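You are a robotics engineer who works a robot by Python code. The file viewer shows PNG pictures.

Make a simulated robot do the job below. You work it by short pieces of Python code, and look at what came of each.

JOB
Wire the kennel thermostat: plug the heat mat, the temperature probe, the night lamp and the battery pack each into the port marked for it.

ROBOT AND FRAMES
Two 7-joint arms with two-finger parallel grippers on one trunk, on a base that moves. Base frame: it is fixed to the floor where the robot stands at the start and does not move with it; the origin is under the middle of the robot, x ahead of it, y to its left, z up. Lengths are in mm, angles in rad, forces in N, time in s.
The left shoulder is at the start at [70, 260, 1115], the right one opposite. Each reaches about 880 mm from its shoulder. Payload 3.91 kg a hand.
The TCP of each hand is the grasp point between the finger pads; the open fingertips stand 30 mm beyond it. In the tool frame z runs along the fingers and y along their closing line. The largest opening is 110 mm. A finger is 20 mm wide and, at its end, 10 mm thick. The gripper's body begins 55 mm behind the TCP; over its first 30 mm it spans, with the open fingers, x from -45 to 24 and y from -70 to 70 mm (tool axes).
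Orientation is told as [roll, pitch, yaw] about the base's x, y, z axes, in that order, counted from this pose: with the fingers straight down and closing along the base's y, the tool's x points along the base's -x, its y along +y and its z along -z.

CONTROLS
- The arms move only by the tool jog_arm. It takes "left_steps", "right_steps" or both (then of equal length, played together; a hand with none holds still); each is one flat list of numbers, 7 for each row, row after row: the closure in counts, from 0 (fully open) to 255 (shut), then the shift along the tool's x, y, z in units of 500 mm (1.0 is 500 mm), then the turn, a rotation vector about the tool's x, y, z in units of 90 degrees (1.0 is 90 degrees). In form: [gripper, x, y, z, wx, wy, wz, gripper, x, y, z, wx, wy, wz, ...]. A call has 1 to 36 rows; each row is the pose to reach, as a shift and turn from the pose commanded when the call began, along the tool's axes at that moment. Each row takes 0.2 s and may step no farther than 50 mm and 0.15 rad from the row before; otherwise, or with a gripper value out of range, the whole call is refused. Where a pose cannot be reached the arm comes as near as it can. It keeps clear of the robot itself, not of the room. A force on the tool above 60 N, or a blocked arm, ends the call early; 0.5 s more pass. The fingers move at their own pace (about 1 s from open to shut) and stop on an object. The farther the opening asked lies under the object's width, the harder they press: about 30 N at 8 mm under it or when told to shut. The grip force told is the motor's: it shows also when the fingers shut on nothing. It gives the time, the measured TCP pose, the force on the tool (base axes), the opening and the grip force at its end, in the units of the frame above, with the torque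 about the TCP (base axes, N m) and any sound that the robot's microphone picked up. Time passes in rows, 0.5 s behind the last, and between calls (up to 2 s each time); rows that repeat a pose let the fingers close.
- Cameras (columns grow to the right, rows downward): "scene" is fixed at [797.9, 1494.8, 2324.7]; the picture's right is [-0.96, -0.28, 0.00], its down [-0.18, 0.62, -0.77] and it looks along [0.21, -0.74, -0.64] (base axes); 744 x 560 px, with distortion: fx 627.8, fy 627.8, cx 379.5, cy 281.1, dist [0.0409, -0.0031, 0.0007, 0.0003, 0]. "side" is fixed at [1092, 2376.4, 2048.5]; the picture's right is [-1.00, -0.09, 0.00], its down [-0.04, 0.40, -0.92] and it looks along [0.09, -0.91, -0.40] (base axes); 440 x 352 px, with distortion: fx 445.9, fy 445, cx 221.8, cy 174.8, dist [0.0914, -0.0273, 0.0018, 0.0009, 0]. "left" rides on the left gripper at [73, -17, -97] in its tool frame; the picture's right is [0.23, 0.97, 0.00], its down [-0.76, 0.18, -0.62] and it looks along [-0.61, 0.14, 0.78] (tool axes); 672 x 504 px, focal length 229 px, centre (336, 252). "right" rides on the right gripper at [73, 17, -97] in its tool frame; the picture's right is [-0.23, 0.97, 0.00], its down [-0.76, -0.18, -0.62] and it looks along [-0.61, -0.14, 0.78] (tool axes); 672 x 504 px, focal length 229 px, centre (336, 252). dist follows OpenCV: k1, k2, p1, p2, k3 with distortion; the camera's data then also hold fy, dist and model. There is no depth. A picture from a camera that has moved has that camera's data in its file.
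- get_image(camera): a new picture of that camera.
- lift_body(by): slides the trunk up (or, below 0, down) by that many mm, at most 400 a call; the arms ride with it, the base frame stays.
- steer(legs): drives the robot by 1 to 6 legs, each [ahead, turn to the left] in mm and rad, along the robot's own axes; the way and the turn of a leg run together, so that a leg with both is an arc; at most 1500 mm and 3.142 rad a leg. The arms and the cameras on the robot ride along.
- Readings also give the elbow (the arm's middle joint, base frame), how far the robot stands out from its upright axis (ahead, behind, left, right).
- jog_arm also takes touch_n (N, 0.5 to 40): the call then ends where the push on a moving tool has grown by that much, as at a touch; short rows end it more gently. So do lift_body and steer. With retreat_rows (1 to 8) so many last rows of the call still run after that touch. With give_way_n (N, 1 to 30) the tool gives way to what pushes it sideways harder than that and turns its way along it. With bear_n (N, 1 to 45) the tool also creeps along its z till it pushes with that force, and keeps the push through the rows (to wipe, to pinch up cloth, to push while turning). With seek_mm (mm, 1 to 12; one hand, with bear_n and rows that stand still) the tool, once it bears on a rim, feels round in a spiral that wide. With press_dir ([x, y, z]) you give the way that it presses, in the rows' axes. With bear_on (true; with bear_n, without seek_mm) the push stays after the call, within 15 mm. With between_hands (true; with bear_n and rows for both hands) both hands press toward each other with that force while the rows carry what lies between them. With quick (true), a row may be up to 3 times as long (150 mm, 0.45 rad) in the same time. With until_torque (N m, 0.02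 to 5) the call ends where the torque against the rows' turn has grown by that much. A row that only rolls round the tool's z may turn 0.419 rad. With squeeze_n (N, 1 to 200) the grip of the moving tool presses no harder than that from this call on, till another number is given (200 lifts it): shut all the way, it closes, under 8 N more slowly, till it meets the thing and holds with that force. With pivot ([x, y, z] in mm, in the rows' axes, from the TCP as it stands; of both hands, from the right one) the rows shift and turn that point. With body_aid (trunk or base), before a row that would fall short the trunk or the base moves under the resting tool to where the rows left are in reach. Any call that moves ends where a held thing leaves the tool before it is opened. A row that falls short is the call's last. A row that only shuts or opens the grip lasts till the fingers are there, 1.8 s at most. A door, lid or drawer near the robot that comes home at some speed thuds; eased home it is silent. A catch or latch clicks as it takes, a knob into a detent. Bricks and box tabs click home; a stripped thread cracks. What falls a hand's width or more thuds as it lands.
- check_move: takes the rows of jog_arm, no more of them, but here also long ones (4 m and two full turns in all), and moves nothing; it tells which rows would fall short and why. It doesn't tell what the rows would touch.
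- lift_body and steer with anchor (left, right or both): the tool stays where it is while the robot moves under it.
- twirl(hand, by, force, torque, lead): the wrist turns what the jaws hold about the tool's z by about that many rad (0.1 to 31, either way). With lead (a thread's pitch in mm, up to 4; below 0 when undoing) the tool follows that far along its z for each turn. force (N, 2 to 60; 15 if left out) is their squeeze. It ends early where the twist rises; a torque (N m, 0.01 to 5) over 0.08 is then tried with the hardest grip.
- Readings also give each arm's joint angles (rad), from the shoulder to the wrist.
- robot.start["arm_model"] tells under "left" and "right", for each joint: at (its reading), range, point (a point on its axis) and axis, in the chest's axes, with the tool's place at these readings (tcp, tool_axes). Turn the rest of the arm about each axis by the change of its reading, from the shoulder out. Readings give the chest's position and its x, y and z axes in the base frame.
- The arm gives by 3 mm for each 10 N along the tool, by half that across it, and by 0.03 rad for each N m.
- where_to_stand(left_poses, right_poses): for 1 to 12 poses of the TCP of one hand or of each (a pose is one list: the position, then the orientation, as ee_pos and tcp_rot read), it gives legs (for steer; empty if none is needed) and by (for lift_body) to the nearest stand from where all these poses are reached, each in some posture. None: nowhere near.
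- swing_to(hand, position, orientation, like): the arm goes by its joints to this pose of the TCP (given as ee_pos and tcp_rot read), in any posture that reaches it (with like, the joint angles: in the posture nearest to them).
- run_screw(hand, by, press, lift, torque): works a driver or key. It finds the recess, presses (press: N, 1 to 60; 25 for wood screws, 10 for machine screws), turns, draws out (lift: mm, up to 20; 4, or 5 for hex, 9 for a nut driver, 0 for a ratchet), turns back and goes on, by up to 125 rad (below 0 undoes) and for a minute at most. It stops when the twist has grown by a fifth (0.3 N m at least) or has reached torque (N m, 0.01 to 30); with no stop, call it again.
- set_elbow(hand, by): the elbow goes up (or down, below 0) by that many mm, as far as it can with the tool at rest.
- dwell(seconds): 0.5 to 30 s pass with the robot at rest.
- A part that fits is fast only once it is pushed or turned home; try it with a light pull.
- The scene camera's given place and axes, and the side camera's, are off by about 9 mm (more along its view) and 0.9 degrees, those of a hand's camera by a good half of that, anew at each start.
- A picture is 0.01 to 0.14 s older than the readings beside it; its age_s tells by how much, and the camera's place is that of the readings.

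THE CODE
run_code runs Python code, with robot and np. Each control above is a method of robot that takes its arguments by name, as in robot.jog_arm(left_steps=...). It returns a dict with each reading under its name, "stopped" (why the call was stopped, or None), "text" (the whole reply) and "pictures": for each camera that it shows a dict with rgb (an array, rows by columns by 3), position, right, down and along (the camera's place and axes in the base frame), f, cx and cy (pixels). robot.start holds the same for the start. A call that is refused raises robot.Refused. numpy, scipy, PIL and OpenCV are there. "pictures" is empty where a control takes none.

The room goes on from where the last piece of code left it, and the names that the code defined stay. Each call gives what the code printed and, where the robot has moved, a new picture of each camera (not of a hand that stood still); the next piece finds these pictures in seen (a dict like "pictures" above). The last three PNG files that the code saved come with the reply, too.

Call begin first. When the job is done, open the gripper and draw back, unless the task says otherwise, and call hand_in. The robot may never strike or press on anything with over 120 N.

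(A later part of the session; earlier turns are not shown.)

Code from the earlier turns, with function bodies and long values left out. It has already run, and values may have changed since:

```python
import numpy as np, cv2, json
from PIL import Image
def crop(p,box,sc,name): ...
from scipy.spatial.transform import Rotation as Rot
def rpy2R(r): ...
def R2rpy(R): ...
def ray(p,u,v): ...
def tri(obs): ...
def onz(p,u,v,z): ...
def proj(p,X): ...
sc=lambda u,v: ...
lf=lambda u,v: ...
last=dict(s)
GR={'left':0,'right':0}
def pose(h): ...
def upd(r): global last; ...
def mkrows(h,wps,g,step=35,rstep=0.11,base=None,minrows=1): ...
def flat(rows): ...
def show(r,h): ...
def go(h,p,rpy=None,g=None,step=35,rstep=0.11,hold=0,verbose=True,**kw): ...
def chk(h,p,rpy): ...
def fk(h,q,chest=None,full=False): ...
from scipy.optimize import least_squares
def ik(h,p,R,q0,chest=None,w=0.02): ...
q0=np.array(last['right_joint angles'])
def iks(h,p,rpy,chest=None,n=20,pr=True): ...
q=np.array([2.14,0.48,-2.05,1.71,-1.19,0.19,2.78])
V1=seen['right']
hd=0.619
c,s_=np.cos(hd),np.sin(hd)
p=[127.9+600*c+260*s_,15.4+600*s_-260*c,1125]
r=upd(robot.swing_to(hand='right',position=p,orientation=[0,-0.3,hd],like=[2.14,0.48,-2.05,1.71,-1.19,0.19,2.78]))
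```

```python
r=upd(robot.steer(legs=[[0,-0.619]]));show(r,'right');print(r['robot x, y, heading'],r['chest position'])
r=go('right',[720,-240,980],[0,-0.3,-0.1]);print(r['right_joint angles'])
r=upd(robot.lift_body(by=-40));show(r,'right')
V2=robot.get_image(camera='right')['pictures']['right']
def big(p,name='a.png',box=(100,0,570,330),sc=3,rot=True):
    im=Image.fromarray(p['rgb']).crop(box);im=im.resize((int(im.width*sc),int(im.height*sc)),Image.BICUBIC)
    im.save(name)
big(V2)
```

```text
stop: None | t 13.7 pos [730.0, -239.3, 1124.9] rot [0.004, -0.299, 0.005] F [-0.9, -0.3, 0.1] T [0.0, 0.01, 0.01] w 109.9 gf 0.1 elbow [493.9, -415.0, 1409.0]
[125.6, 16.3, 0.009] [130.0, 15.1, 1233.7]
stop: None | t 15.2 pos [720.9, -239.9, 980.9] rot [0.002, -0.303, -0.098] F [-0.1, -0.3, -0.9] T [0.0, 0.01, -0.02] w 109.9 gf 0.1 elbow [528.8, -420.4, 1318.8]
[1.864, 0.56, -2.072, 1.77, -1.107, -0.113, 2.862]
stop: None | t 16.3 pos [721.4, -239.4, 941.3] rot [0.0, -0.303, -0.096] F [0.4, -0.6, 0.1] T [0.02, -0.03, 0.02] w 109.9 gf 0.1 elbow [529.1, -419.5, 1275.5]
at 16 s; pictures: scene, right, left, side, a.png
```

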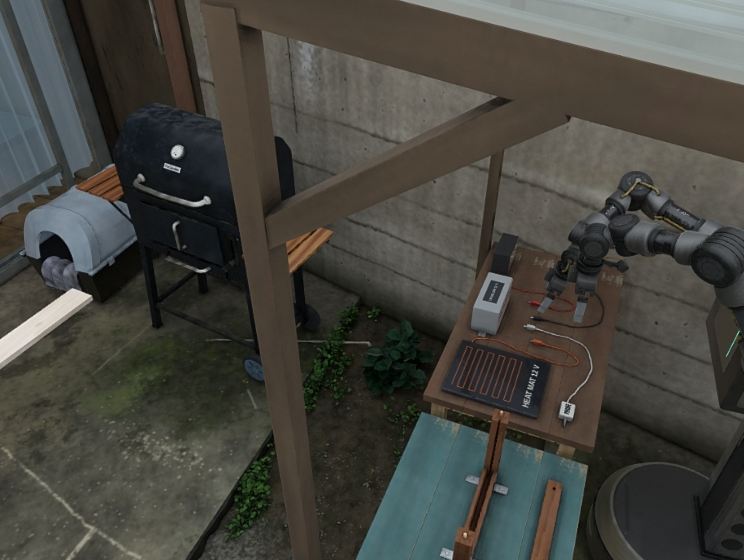

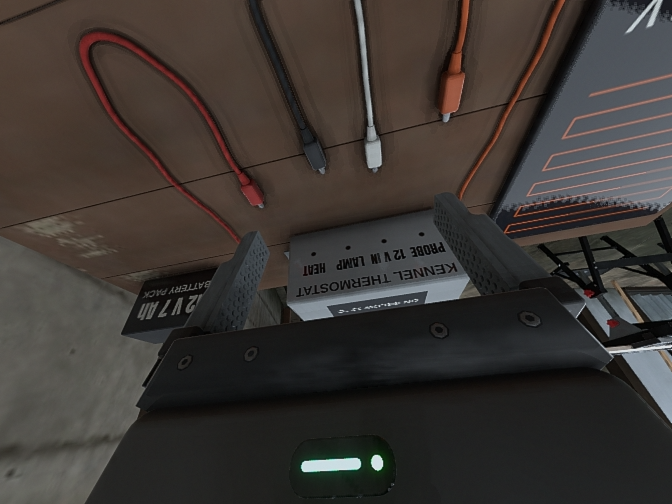

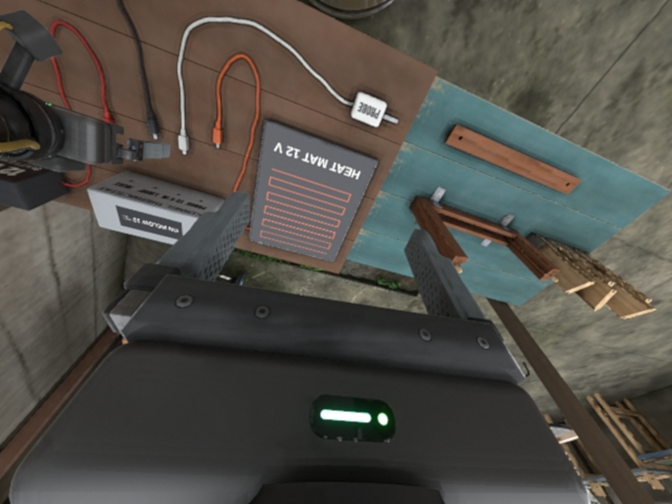

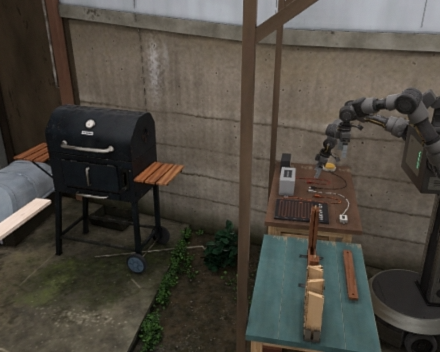

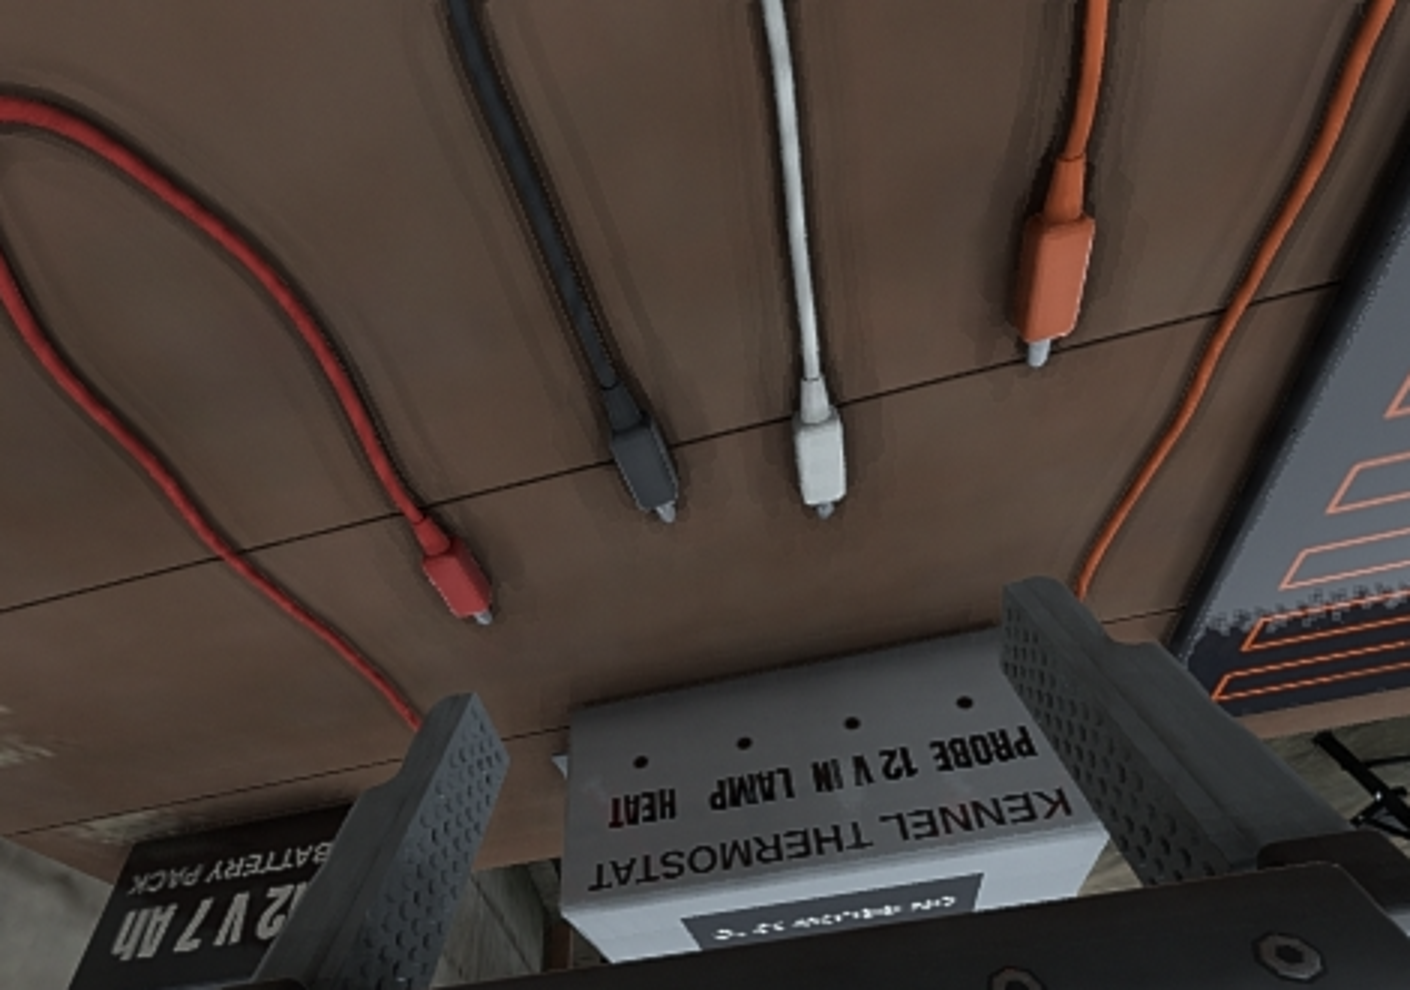

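```python
a1=lambda u,v:(V1,120+(u+.5)/5-.5,90+(v+.5)/5-.5)
a2=lambda u,v:(V2,100+(u+.5)/3-.5,(v+.5)/3-.5)
PORT0={}
for n,x,y in [('heat',(319,419),(641,762)),('lamp',(437,469),(744,743)),('12v',(550,519),(852,723)),('probe',(656,565),(964,703))]:
    X,e=tri([a1(*x),a2(*y)]);PORT0[n]=X;print(n,X,e)
for n,x,y in [('red',(267,187),(487,621)),('black',(499,229),(669,518)),('white',(624,325),(825,514)),('orange',(805,321),(1037,361)),('boxtop',(125,440),(563,915)),('boxbot',(280,355),(572,710))]:
    print(n,tri([a1(*x),a2(*y)]))
views=[]
def snap(h='right',keep=True):
    r=upd(robot.get_image(camera=h));p=dict(r['pictures'][h]);p['tcp']=pose(h);p['w']=last[h+'_grip_width']
    if keep:views.append(p)
    return p
r=robot.get_image(camera='right');print(r.keys())
snap()
for p,o in [([760,-240,890],[0,-0.35,-0.1]),([740,-160,900],[0,-0.3,-0.45]),([750,-320,900],[0,-0.3,0.25])]:
    r=go('right',p,o,hold=2);print(r['right_joint angles']);snap()
for i in (1,2,3): big(views[i],'abc'[i-1]+'.png',sc=2)
```

```text
heat [ 852.5 -306.5  844. ] [0.2, 0.2]
lamp [ 856.5 -261.3  844.2] [0.4, 0.4]
12v [ 862.5 -216.   842.9] [0.6, 0.6]
probe [ 867.6 -170.6  842.5] [0.9, 0.9]
red (array([ 781. , -339.4,  814. ]), [0.6, 0.6])
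black (array([ 764.9, -258.3,  809.8]), [1.3, 1.3])
white (array([ 783.8, -207.4,  808.3]), [1.1, 1.1])
orange (array([ 754.9, -138.3,  806.4]), [1.3, 1.3])
boxtop (array([ 848.6, -338.2,  908.8]), [0.1, 0.1])
boxbot (array([ 852. , -340.7,  804.9]), [0.4, 0.4])
dict_keys(['stopped', 'text', 'taken', 'pictures'])
stop: None | t 17.4 pos [760.2, -239.8, 890.7] rot [-0.002, -0.342, -0.106] F [-0.5, -0.3, 0.9] T [0.0, 0.05, -0.01] w 109.9 gf 0.0 elbow [542.0, -402.3, 1235.9]
[1.731, 0.513, -2.068, 1.581, -1.023, -0.182, 2.744]
stop: None | t 18.4 pos [747.7, -184.6, 895.3] rot [0.004, -0.313, -0.349] F [-0.3, -0.7, 0.0] T [-0.01, 0.0, 0.01] w 109.9 gf 0.1 elbow [560.0, -362.1, 1171.0]
[1.508, 0.408, -1.607, 1.496, -1.459, -0.363, 3.009]
stop: None | t 20.3 pos [748.9, -318.5, 902.3] rot [-0.001, -0.307, 0.25] F [-0.3, 0.9, 0.0] T [0.01, 0.03, -0.02] w 109.9 gf 0.1 elbow [492.8, -485.7, 1195.7]
[1.597, 0.784, -1.752, 1.562, -1.145, -0.136, 2.093]
at 20 s; pictures: scene, right, side, a.png, b.png, c.png
```

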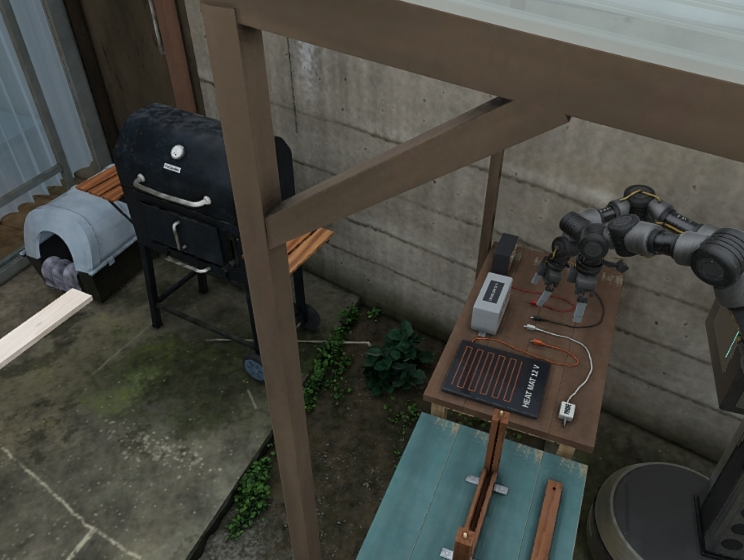

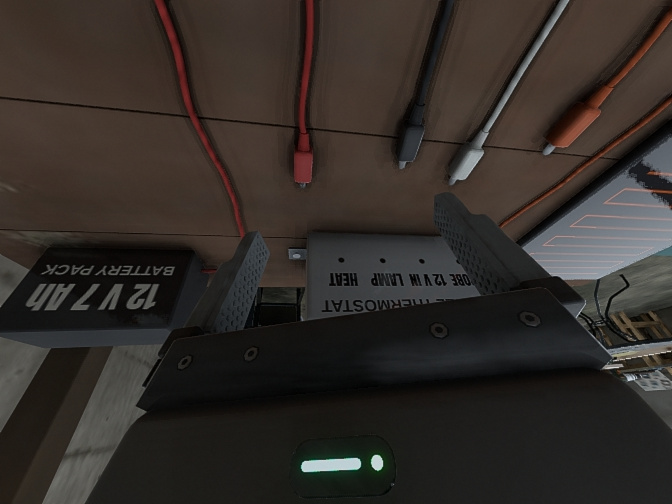

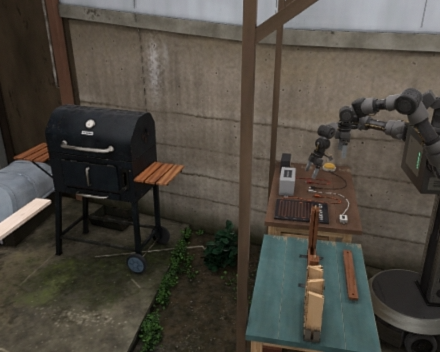

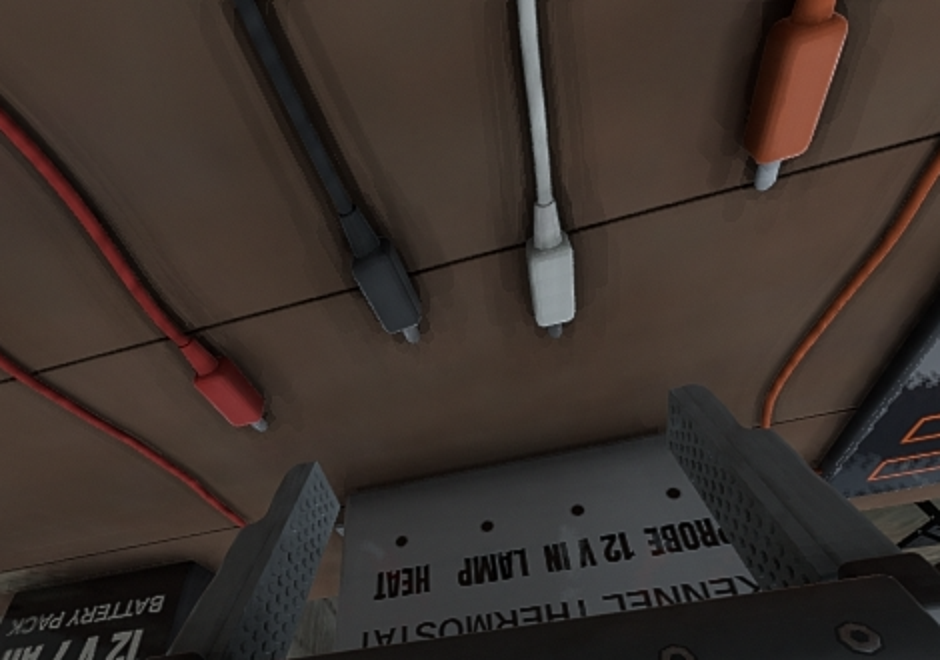

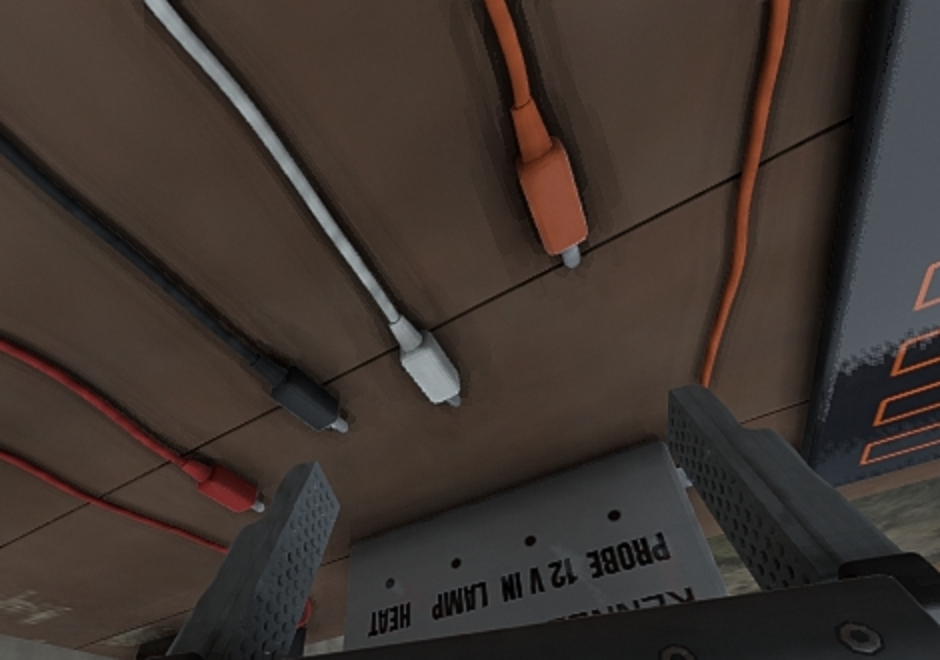

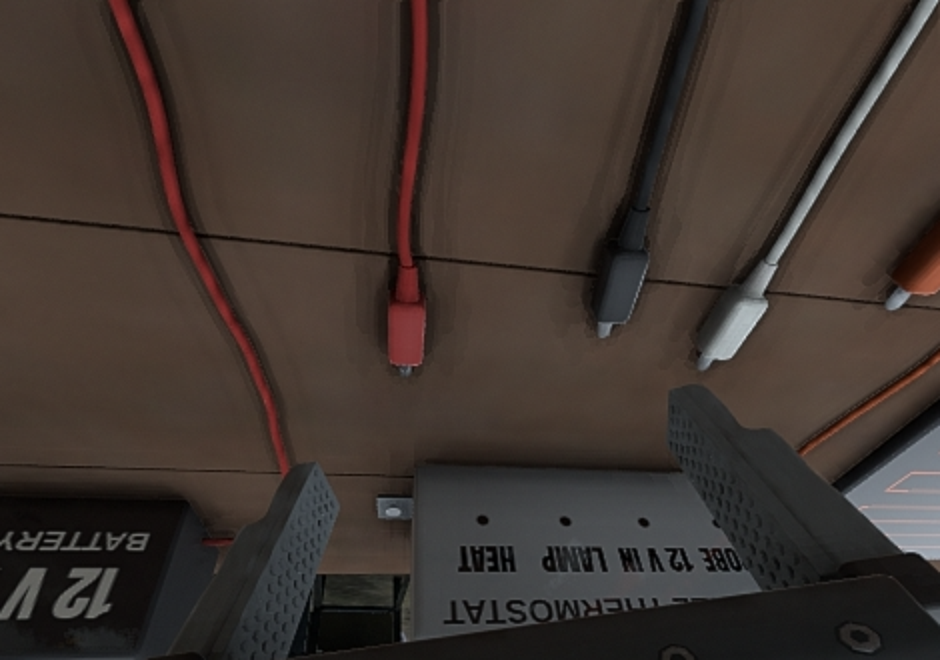

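```python
def okmove(h,p,rpy):
    rows=mkrows(h,[(p,rpy2R(rpy))],GR[h],35,0.11)
    t=robot.check_move(**{h+'_steps':flat(rows)})['text'];return t
for p,o in [([790,-300,890],[0,-0.45,0.55]),([740,-250,900],[0,0.05,0.3]),([720,-200,900],[0.35,-0.1,0.0]),([740,-260,920],[-0.3,-0.15,-0.1]),([780,-230,880],[0,-0.55,0.0]),([790,-230,960],[0,0.0,-0.1]),([680,-230,880],[0,-0.1,0.0])]:
    t=okmove('right',p,o);print(t[:200])
    if 'short' in t: continue
    r=go('right',p,o,hold=2);print(r['right_joint angles']);snap()
print(len(views))
W=np.vstack([np.hstack([v['rgb'][:340,100:570] for v in (views+[views[-1]]*12)[4+3*j:7+3*j]]) for j in range(3)])
Image.fromarray(W).save('a.png')
```

```text
every row is in reach
stop: None | t 21.8 pos [789.2, -300.3, 888.8] rot [0.0, -0.443, 0.553] F [0.4, 0.2, 0.1] T [-0.01, 0.01, 0.02] w 109.9 gf 0.0 elbow [498.3, -484.2, 1176.6]
[1.536, 0.768, -1.747, 1.429, -0.93, -0.049, 1.682]
every row is in reach
stop: None | t 23.6 pos [740.3, -250.2, 898.4] rot [0.0, 0.049, 0.293] F [-0.9, 0.0, 0.7] T [-0.01, -0.01, 0.03] w 109.9 gf 0.0 elbow [558.3, -369.7, 1224.4]
[1.689, 0.424, -1.97, 1.246, -1.314, 0.239, 2.11]
every row is in reach
stop: None | t 25.5 pos [720.1, -200.6, 901.5] rot [0.358, -0.102, 0.006] F [0.5, -0.1, 1.3] T [-0.01, 0.01, -0.01] w 109.9 gf 0.1 elbow [519.2, -447.0, 1195.3]
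[1.581, 0.66, -1.758, 1.564, -1.047, 0.147, 2.487]
every row is in reach
stop: None | t 27.6 pos [741.4, -260.1, 920.6] rot [-0.306, -0.149, -0.104] F [0.6, -0.4, -0.3] T [0.0, 0.01, -0.02] w 109.9 gf 0.1 elbow [564.0, -334.4, 1266.3]
[1.805, 0.318, -2.154, 1.422, -1.335, 0.044, 2.779]
every row is in reach
stop: None | t 29.1 pos [778.9, -230.8, 878.2] rot [0.004, -0.549, -0.004] F [0.3, 0.2, 0.6] T [0.03, 0.04, -0.03] w 109.9 gf 0.1 elbow [540.3, -420.0, 1214.7]
[1.663, 0.56, -2.049, 1.653, -0.867, -0.438, 2.611]
every row is in reach
stop: None | t 31.0 pos [789.0, -228.4, 961.5] rot [-0.007, -0.001, -0.099] F [-0.8, -0.6, 0.0] T [0.03, -0.02, 0.01] w 109.9 gf 0.0 elbow [566.6, -316.3, 1264.8]
[1.81, 0.272, -2.093, 1.016, -1.302, 0.426, 2.423]
every row is in reach
stop: None | t 32.5 pos [679.5, -228.9, 881.5] rot [0.009, -0.099, 0.0] F [0.3, 0.8, -0.3] T [-0.01, 0.0, -0.01] w 109.9 gf 0.1 elbow [537.3, -419.8, 1224.9]
[1.7, 0.564, -1.981, 1.733, -1.171, -0.037, 2.737]
11
at 33 s; pictures: scene, right, side, a.png
```

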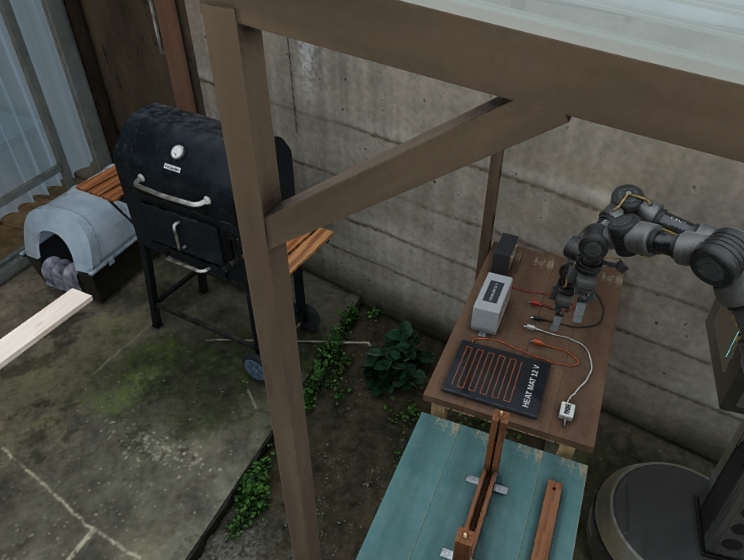

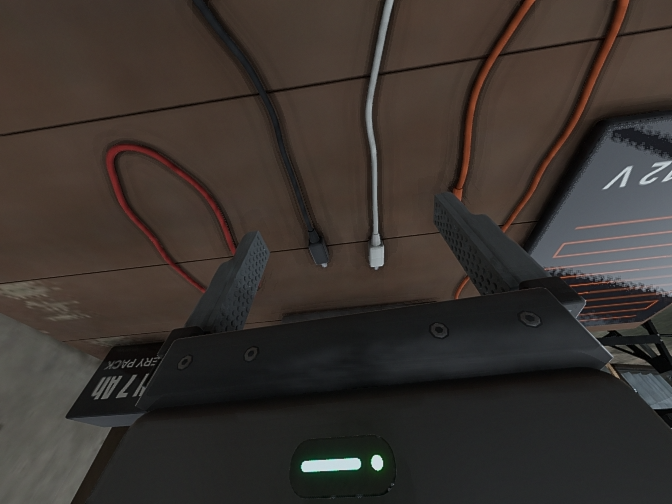

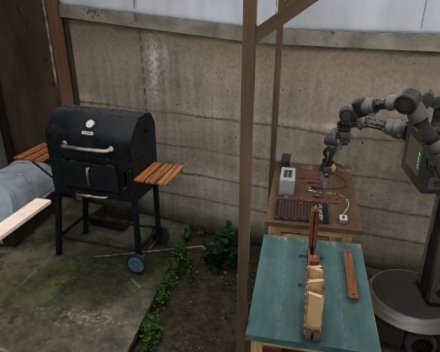

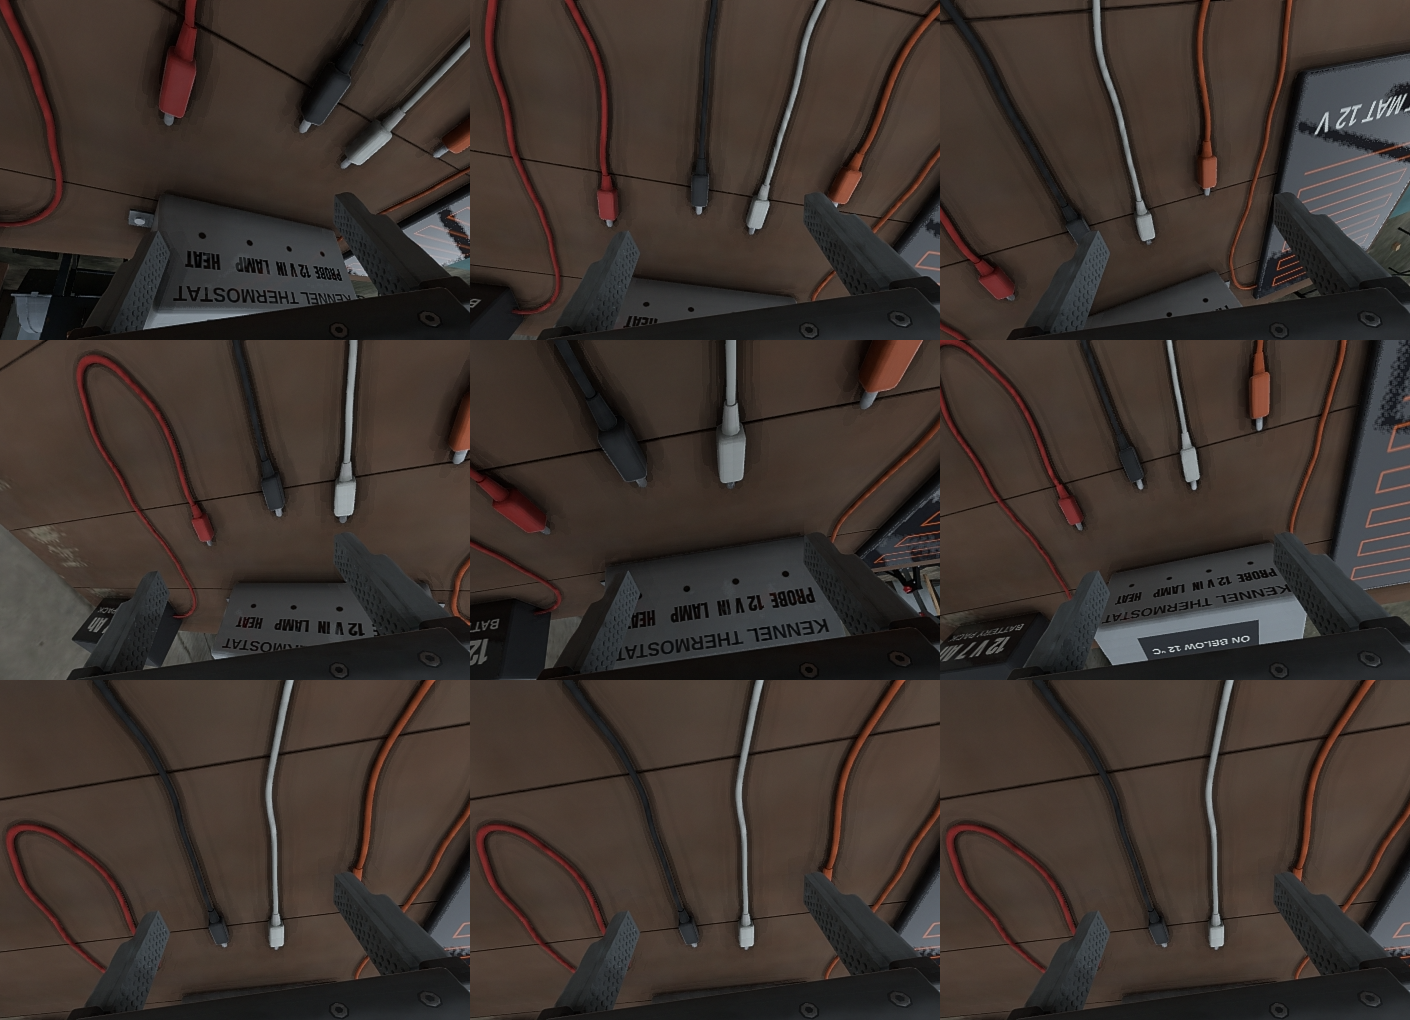

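```python
from scipy import ndimage as ndi
def dot(p,uv,rad=7):
    g=p['rgb'].astype(float).mean(2);u,v=int(round(uv[0])),int(round(uv[1]))
    if u<15 or v<15 or u>655 or v>488:return None
    sub=g[v-14:v+15,u-14:u+15]
    resp=ndi.gaussian_filter(sub,4)-ndi.gaussian_filter(sub,1.5)
    yy,xx=np.mgrid[-14:15,-14:15];resp[np.hypot(xx,yy)>rad]=-99
    j,i=np.unravel_index(resp.argmax(),resp.shape);u+=i-14;v+=j-14
    sub=g[v-6:v+7,u-6:u+7];yy,xx=np.mgrid[-6:7,-6:7];rr=np.hypot(xx,yy)
    bg=np.median(sub[(rr>4.5)&(rr<6.2)]);mn=sub[rr<2].min()
    if mn>0.5*bg:return None
    w=np.clip((bg*0.88-sub)/(bg*0.88-mn),0,0.8)*(rr<5.2)
    return np.array([u+(w*xx).sum()/w.sum(),v+(w*yy).sum()/w.sum()]),w.sum()
names=['heat','lamp','12v','probe']
OBS=[];tiles=[]
for i,p in enumerate(views):
    row=[]
    for n in names:
        uv=proj(p,PORT0[n]);d=dot(p,uv)
        c=d[0] if d else uv
        t=cv2.getRectSubPix(p['rgb'],(25,25),(float(c[0]),float(c[1])));t=cv2.resize(np.clip(t*1.8,0,255).astype(np.uint8),None,fx=5,fy=5,interpolation=cv2.INTER_CUBIC)
        cv2.circle(t,(62,62),2,(0,255,0) if d else (255,0,0),-1);row.append(t)
        if d: OBS.append((i,n,d[0]));print(i,n,d[0].round(2),(d[0]-uv).round(1),round(d[1],1))
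    tiles.append(np.vstack(row))
Image.fromarray(np.hstack(tiles)).save('a.png')
for p in views[:4]:
    t,R=p['tcp'];print((R.T@(p['position']-t)).round(2),(R.T@p['along']).round(4),(R.T@p['right']).round(4))
```

```text
0 heat [313.12 253.59] [-0.4  0. ] 11.6
0 lamp [347.61 247.32] [-0.3  0.2] 11.9
0 12v [383.54 240.63] [-0.5  0.3] 12.6
0 probe [421.1  233.77] [-0.4  0.3] 13.1
1 heat [300.33 270.18] [-0.1  0.9] 19.0
1 lamp [343.11 262.69] [0. 1.] 20.9
1 12v [388.31 254.7 ] [-0.3  1.4] 22.2
1 probe [436.25 246.18] [-0.2  1.4] 24.4
2 heat [294.54 291.08] [-0.8  0.4] 11.6
2 lamp [327.59 281.2 ] [-0.6  0.5] 14.2
2 12v [364.69 269.97] [-1.2  1.1] 17.8
2 probe [406.59 257.28] [-1.5  1.2] 21.6
3 heat [340.85 259.59] [ 0.3 -0.3] 17.8
3 lamp [382.22 260.2 ] [ 0.1 -0.2] 15.9
3 12v [421.36 260.77] [0.6 0.1] 14.6
3 probe [459.27 260.05] [ 1.6 -1.1] 19.0
4 heat [301.81 235.19] [ 1.1 -0.8] 28.9
4 lamp [349.21 242.46] [ 1.3 -0.5] 21.2
4 12v [388.63 248.48] [2.4 0. ] 15.8
4 probe [421.92 253.58] [2.9 0.2] 11.9
5 heat [275.79 303.83] [ 1.6 -1.9] 19.1
5 lamp [320.5 309. ] [ 1.2 -1.9] 18.4
6 12v [329.05 315.43] [-0.3  3. ] 24.3
6 probe [365.05 299.82] [-0.5  1.5] 14.5
7 heat [353.03 265.47] [ 0.  -1.4] 13.4
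7 lamp [393.16 266.9 ] [ 0.  -1.5] 16.6
7 12v [439.07 268.56] [-0.6 -1.5] 21.0
8 heat [269.96 255.88] [ 2.1 -0.5] 9.9
8 lamp [316.27 248.39] [ 0.7 -0.7] 26.2
8 12v [365.17 241.  ] [ 0.6 -0. ] 27.5
8 probe [415.07 233.51] [0.8 0.2] 27.5
9 heat [291.2  245.04] [0.4 1.4] 9.3
9 lamp [328.79 237.99] [0.3 1.7] 9.9
9 12v [368.34 230.5 ] [-0.4  1.3] 10.5
9 probe [409.87 222.65] [-0.9  1. ] 11.3
[ 72.88  16.03 -96.96] [-0.6063 -0.1403  0.7829] [-0.2278  0.9737 -0.002 ]
[ 72.33  15.93 -97.32] [-0.6081 -0.1399  0.7816] [-2.247e-01  9.744e-01 -5.000e-04]
[ 74.31  16.38 -95.77] [-0.6056 -0.1422  0.7829] [-0.2284  0.9735  0.    ]
[ 72.64  16.91 -97.  ] [-0.6055 -0.1411  0.7832] [-2.262e-01  9.741e-01  6.000e-04]
at 33 s; pictures: a.png
```

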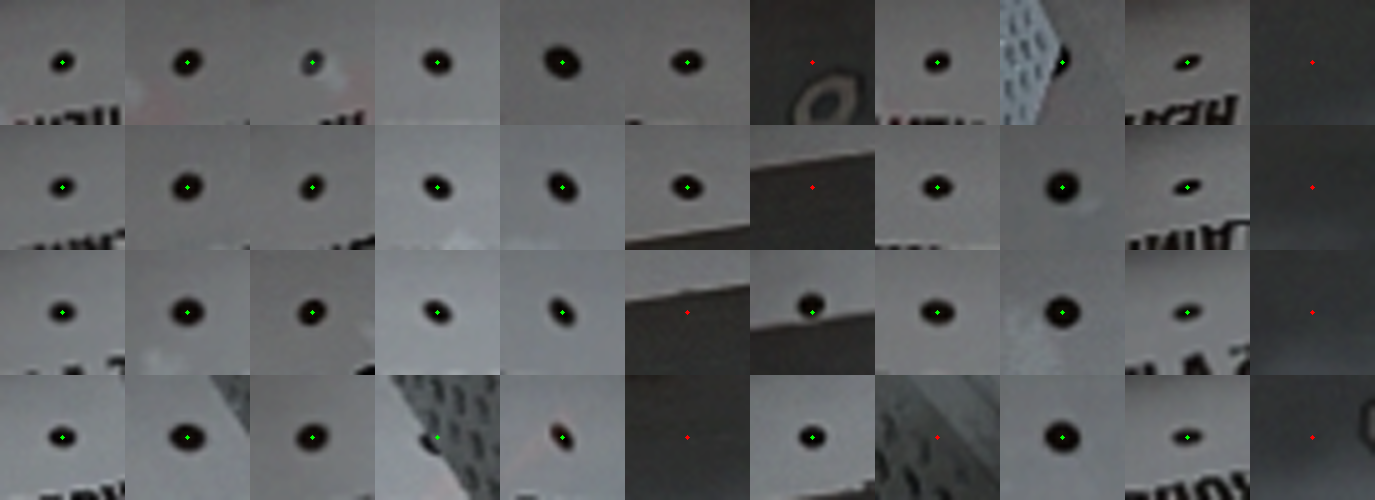

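```python
OBS=[o for o in OBS if (o[0],o[1]) not in [(3,'probe'),(6,'12v'),(8,'heat')]]
def camR(p): 
    R=np.array([p['right'],p['down'],p['along']]).T;u,_,vt=np.linalg.svd(R);return u@vt
def corr(p,c,d=np.zeros(6)):
    R=camR(p);q=dict(p);q['position']=p['position']+R@(c[:3]+d[:3]);R2=R@Rot.from_rotvec(c[3:6]+d[3:]).as_matrix()
    q['right'],q['down'],q['along']=R2.T;q['cx']=335.5;q['cy']=251.5;return q
def ports_from(x):
    d=np.array([-np.sin(x[3]),np.cos(x[3]),0]);return {n:x[:3]+d*x[4]*i for i,n in enumerate(names)}
def ba(OBS,views):
    nv=len(views)
    def f(x):
        c=x[:6];PT=ports_from(x[6:11]);D=x[11:].reshape(nv,6);cs=[corr(v,c,D[i]) for i,v in enumerate(views)]
        r=[(proj(cs[i],PT[n])-uv)/0.15 for i,n,uv in OBS]
        return np.r_[np.ravel(r),c[:3]/3,c[3:]/0.006,(D[:,:3]/0.4).ravel(),(D[:,3:]/0.001).ravel()]
    x0=np.r_[np.zeros(6),PORT0['heat'],-0.1,45,np.zeros(nv*6)]
    r=least_squares(f,x0,x_scale='jac');cov=np.linalg.inv(r.jac.T@r.jac)
    print('cost',r.cost,'rms px',np.sqrt(np.mean(r.fun[:2*len(OBS)]**2))*.15);print(r.x[:11].round(4));print(np.sqrt(np.diag(cov))[:11].round(4))
    return r.x
X=ba(OBS,views);CAL=X[:6];PORT=ports_from(X[6:11]);print(PORT)
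crop(views[8],(200,0,570,170),4,'a.png');crop(views[4],(230,30,570,190),4,'b.png');crop(views[8],(160,170,560,350),3.5,'c.png')
```

```text
cost 18.777524682235605 rms px 0.05641476682118969
[-5.572700e+00 -3.771600e+00 -1.706900e+00  5.200000e-03  1.100000e-03
  5.000000e-04  8.497342e+02 -3.110342e+02  8.394838e+02 -9.940000e-02
  4.586020e+01]
[1.1583 1.0625 0.8847 0.0023 0.0029 0.002  0.5906 0.7811 0.9721 0.0033
 0.1916]
{'heat': array([ 849.73424362, -311.03416035,  839.48380185]), 'lamp': array([ 854.28585482, -265.40038259,  839.48380185]), '12v': array([ 858.83746602, -219.76660484,  839.48380185]), 'probe': array([ 863.38907721, -174.13282708,  839.48380185])}
at 33 s; pictures: a.png, b.png, c.png
```

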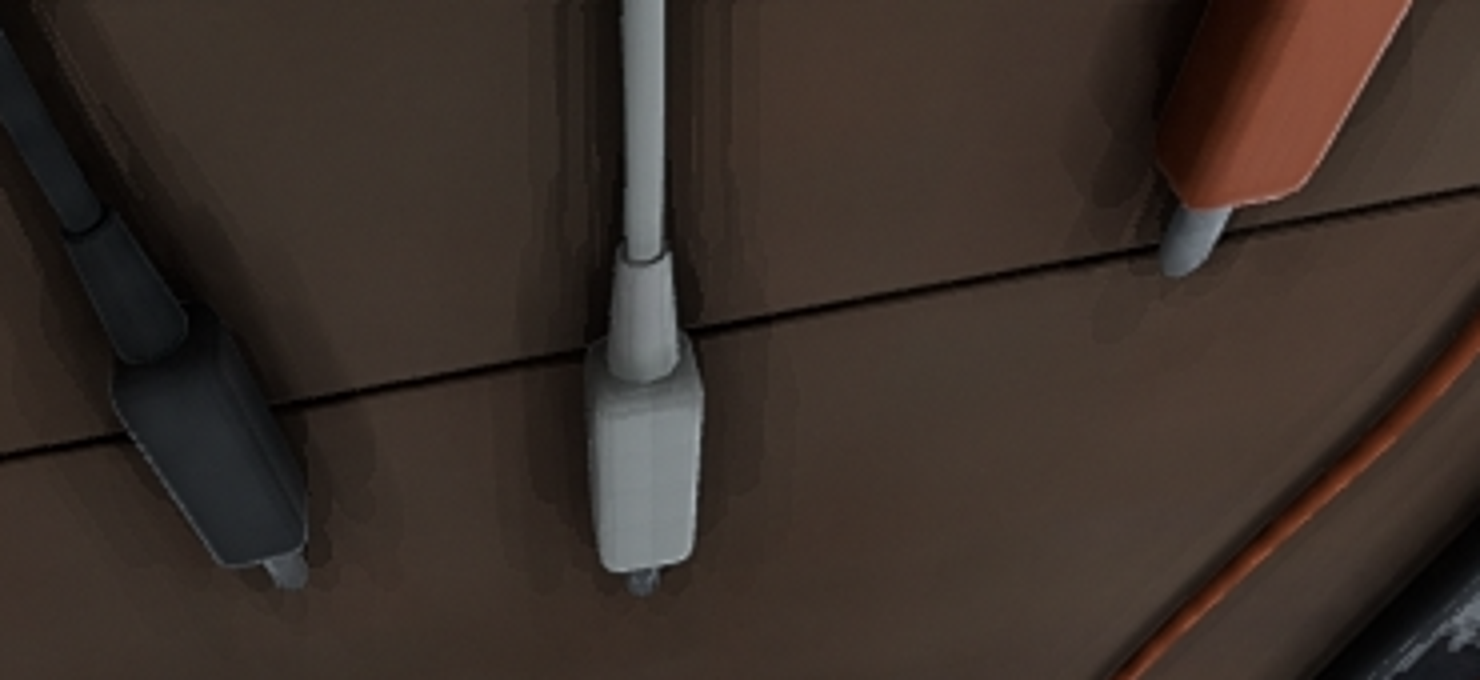

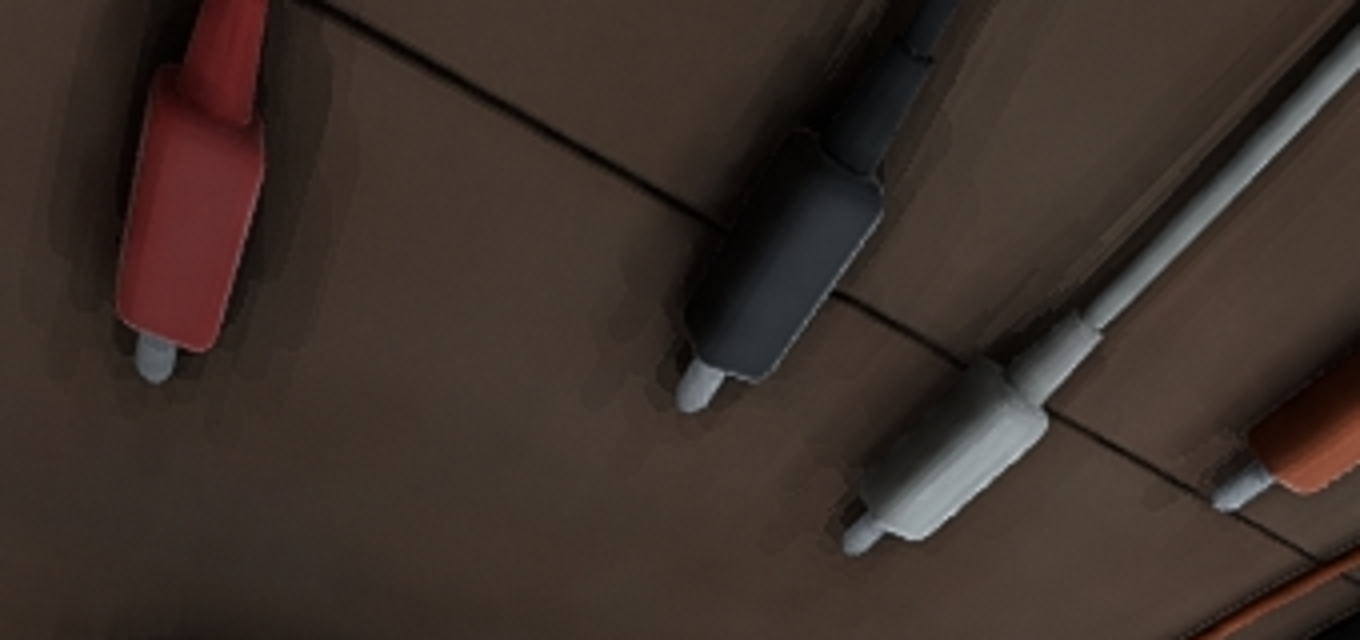

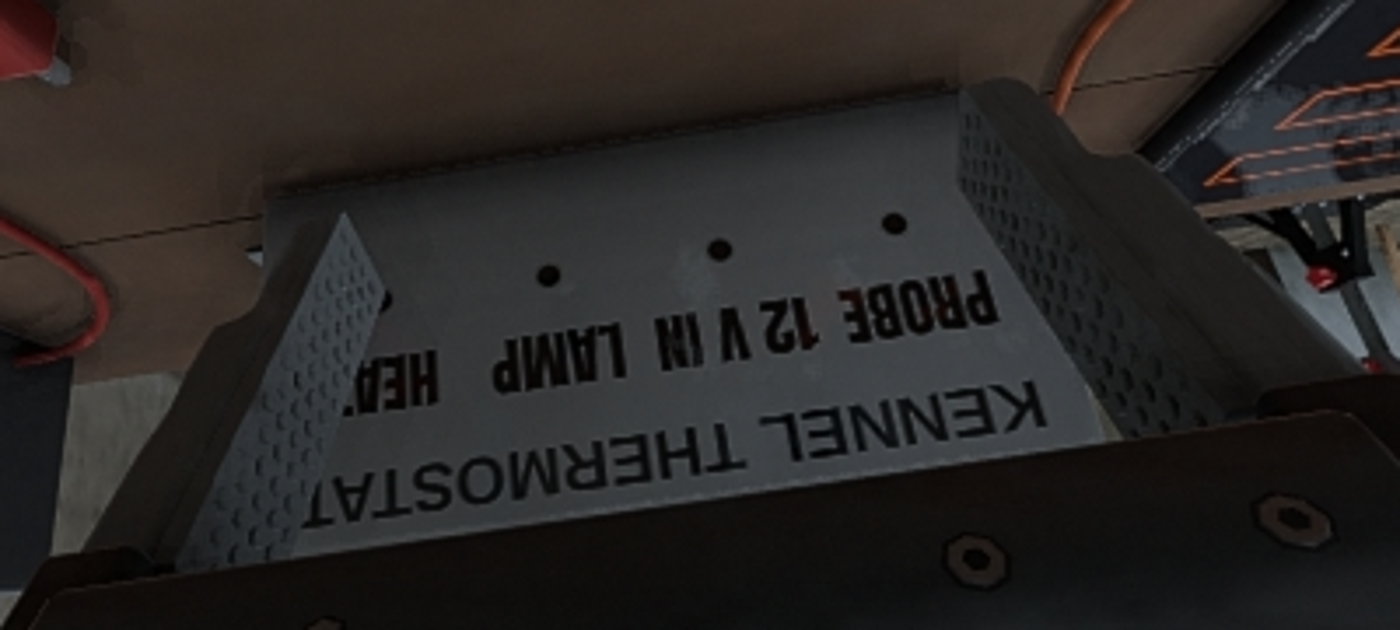

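```python
NOM={'position':np.array([73,17,-97.]),'right':np.array([-0.2265,0.974,0]),'down':np.array([-.7618,-.1772,-.6231]),'along':np.array([-.607,-.1411,.7821]),'f':229.1,'cx':336.,'cy':252.}
TC=corr(NOM,CAL)
for c in (NOM,TC):
    print([proj(c,[x,y,30]).round(1) for y in(-55,55) for x in (10,-10)])
    def ony(c,u,v,y):
        o,d=ray(c,u,v);return (o+d*(y-o[1])/d[1]).round(1)
    print(ony(c,258.2,230.2,-55),ony(c,269.6,252.5,-55),ony(c,433.9,196.7,55),ony(c,433.9,222.5,55))
D=X[11:].reshape(-1,6);CV=[corr(v,CAL,D[i]) for i,v in enumerate(views)]
print(TC['position'])
def z_(i,x0,y0,sc): return lambda u,v:(CV[i],x0+(u+.5)/sc-.5,y0+(v+.5)/sc-.5)
A=z_(8,200,0,4);B=z_(4,230,30,4);C1=z_(1,100,0,2);C2=z_(2,100,0,2);C3=z_(3,100,0,2);C0=z_(0,100,0,3)
print('orange tip',tri([A(1180,262),B(1226,498),C1(765,183),C2(571,260),C3(894,302),C0(1037,358)]))
print('white tip',tri([A(642,583),B(856,543),C1(555,330),C2(454,400),C3(704,363),C0(825,510)]))
print('black tip',tri([A(292,574),B(692,397),C1(412,336),C2(340,426),C3(604,330),C0(667,514)]))
print('red tip',tri([B(155,367),C1(261,425),C2(258,507),C3(405,370),C0(485,617)]))
print('white boot end',tri([A(644,250),B(1092,322),C1(545,203),C2(397,319),C3(769,262)]))
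print('black boot end',tri([A(90,222),B(917,52),C1(348,210),C3(640,208)]))
print('orange boot end',tri([C2(522,103),C0(1073,158)]))
print('red boot end',tri([C1(187,342),C2(188,463),C3(406,265),C0(422,520)]))
print('box bottom corner',tri([C0(572,710),C1(345,492),C2(351,543),C3(416,465)]))
```

```text
[array([249.4, 223.5]), array([262.4, 247.5]), array([424.9, 186.4]), array([424.6, 216.1])]
[  0.6 -55.   36.1] [-19.3 -55.   35.6] [10.9 55.  14.5] [-4.3 55.  13. ]
[array([258.1, 230.3]), array([270.3, 253.6]), array([432.3, 194.4]), array([431.4, 223.1])]
[ 10.  -55.   30.1] [ -8.8 -55.   29.8] [ 9.8 55.  27.2] [-6.9 55.  25.6]
[ 78.17137693  12.48120495 -95.98455707]
orange tip (array([ 747.8, -143.3,  807.2]), [0.9, 0.5, 0.4, 0.4, 0.6, 0.1])
white tip (array([ 776.5, -211.3,  807.3]), [0.7, 0.3, 0.2, 0.4, 0.4, 0.2])
black tip (array([ 758.5, -262.7,  807.4]), [0.8, 0.4, 0.3, 0.7, 0.3, 0.1])
red tip (array([ 777.1, -345.9,  807.1]), [0.6, 0.2, 0.6, 0.1, 0.4])
white boot end (array([ 730.7, -206.4,  806.5]), [0.1, 0.7, 0.4, 0.4, 0.4])
black boot end (array([ 712.5, -262.3,  806.6]), [0.5, 0.5, 0.2, 0.4])
orange boot end (array([ 700.9, -138.4,  807.6]), [0.4, 0.4])
red boot end (array([ 732.3, -341.5,  805.7]), [0.5, 0.6, 0.3, 0.4])
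box bottom corner (array([ 848.6, -345.9,  800.1]), [0.7, 1.1, 0.7, 1.1])
at 33 s; pictures: none, as the robot has not moved
```

```python
def plugpts(tip,R,pin=10.,Lb=26.,W=14.,H=14.,boot=14.):
    # tip = end of pin, R columns: axis, side, up
    T=lambda a,b,c: tip+R@np.array([a,b,c])
    segs=[]
    for a in(-pin,-pin-Lb):
        q=[T(a,W/2,H/2),T(a,-W/2,H/2),T(a,-W/2,-H/2),T(a,W/2,-H/2)];segs+=[(q[i],q[(i+1)%4]) for i in range(4)]
    for b in(-1,1):
        for c in(-1,1):segs.append((T(-pin,b*W/2,c*H/2),T(-pin-Lb,b*W/2,c*H/2)))
    segs.append((T(0,0,0),T(-pin-Lb-boot,0,0)))
    return segs
def overlay(p,segs,center,half=45,sc=6,gain=1.6,pts=()):
    u0,v0=int(center[0]-half),int(center[1]-half)
    im=np.array(Image.fromarray(p['rgb']).crop((u0,v0,u0+2*half,v0+2*half)).resize((int(2*half*sc),int(2*half*sc)),Image.BICUBIC))
    im=(255*(im/255.)**(1/gain)).astype(np.uint8)
    T=lambda X:tuple(int(round(x)) for x in ((proj(p,X)-[u0,v0]+.5)*sc-.5))
    for a,b in segs:cv2.line(im,T(a),T(b),(0,255,0),1,cv2.LINE_AA)
    for X_ in pts:cv2.drawMarker(im,T(X_),(0,255,255),cv2.MARKER_CROSS,9,1)
    return im
Rz=lambda a:Rot.from_euler('z',a).as_matrix()
PL={'orange':(np.array([747.8,-143.3,807]),-0.104),'white':(np.array([776.5,-211.3,807]),-0.107),'black':(np.array([758.5,-262.7,807]),-0.009),'red':(np.array([777.1,-345.9,807]),-0.098)}
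def ov(n,i,**k):
    t,y=PL[n];t=t+Rz(y)@[2,0,0];return overlay(CV[i],plugpts(t,Rz(y),**k),proj(CV[i],t-Rz(y)@[24,0,0]),half=55,sc=4)
Image.fromarray(np.vstack([np.hstack([ov('orange',1),ov('orange',2),ov('orange',9)]),np.hstack([ov('white',8),ov('white',4),ov('red',4)])])).save('a.png')
for p,o in [([715,-141,830],[0,-.33,-.104]),([825,-309,862],[0,-.33,-.1]),([838,-172,862],[0,-.33,-.1])]:
    print(okmove('right',p,o))
```

```text
every row is in reach
every row is in reach
every row is in reach
at 33 s; pictures: scene, side, a.png
```

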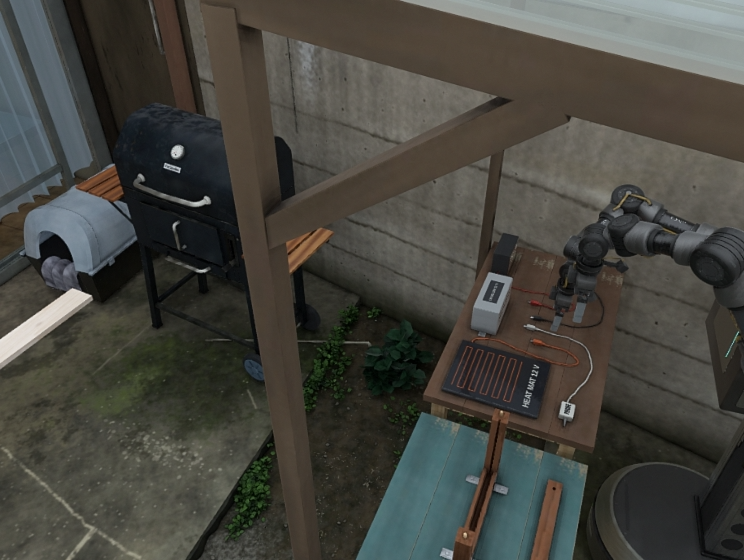

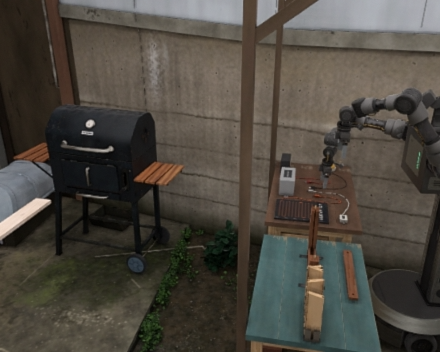

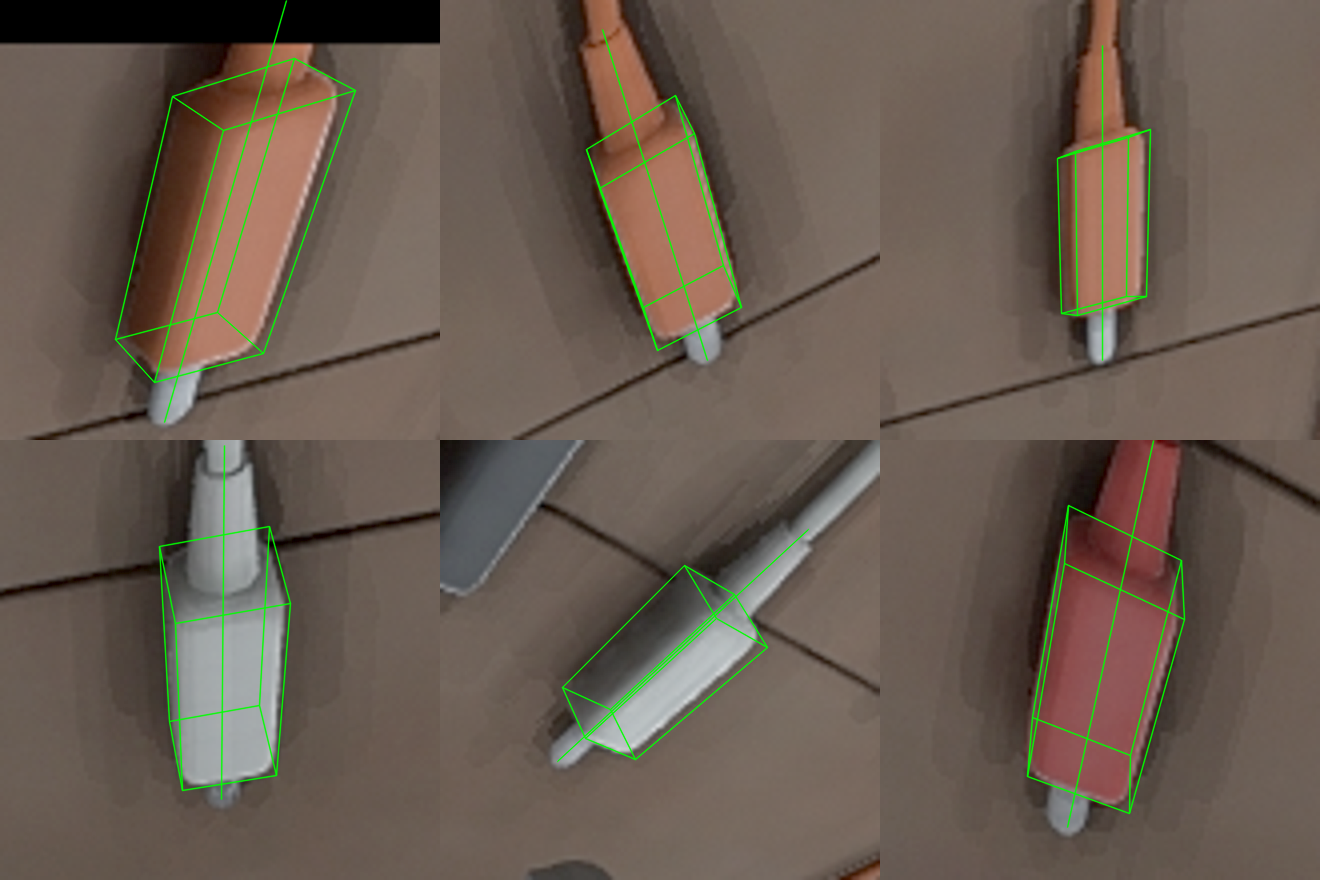

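```python
TH=0.3
def grasp_pose(tip,yaw,back=24.,ztip=804.5,th=TH):
    R=rpy2R([0,-th,yaw]);c=np.array(tip,float)-Rz(yaw)@[back,0,0];c[2]=ztip
    return c-30*R[:,2],R
def cam(keep=False):
    return corr(snap('right',keep),CAL)
def tcp_from_cam(p):  # p corrected camera
    Rc=camR(p);Rt=camR(TC);R=Rc@Rt.T;return p['position']-R@TC['position'],R
def fingersegs(t,R,w):
    segs=[]
    for y in(-w/2,w/2):
        q=[t+R@np.array(a) for a in([10,y,0],[10,y,30],[-10,y,30],[-10,y,0])];segs+=[(q[i],q[i+1]) for i in range(3)]
    return segs
t,y=PL['orange'];tip=t+Rz(y)@[2,0,0]
gp,gR=grasp_pose(tip,y);print(gp)
go('right',gp+[0,0,60],gR,g=170,hold=2)
go('right',gp+[0,0,22],gR,step=20,hold=2)
c=cam();print(tcp_from_cam(c)[0],R2rpy(tcp_from_cam(c)[1]))
Image.fromarray(overlay(c,plugpts(tip,Rz(y),W=13,H=13)+fingersegs(*pose('right'),last['right_grip_width']),proj(c,tip-[20,0,-10]),half=90,sc=5)).save('a.png')
```

```text
[ 717.1011646  -140.09576043  833.16009467]
stop: None | t 33.8 pos [718.1, -141.0, 888.5] rot [-0.007, -0.305, -0.097] F [0.0, 0.2, -0.6] T [-0.01, 0.0, -0.01] w 36.5 gf 0.1 elbow [568.0, -338.7, 1224.5]
stop: None | t 34.7 pos [716.6, -140.0, 855.7] rot [0.0, -0.3, -0.109] F [0.1, 0.0, 0.5] T [0.01, 0.02, -0.01] w 36.5 gf 0.0 elbow [568.4, -335.6, 1201.8]
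[ 717.38435253 -140.18622104  857.25847303] [-1.37948218e-04 -2.99500909e-01 -1.10801953e-01]
at 35 s; pictures: scene, right, side, a.png
```

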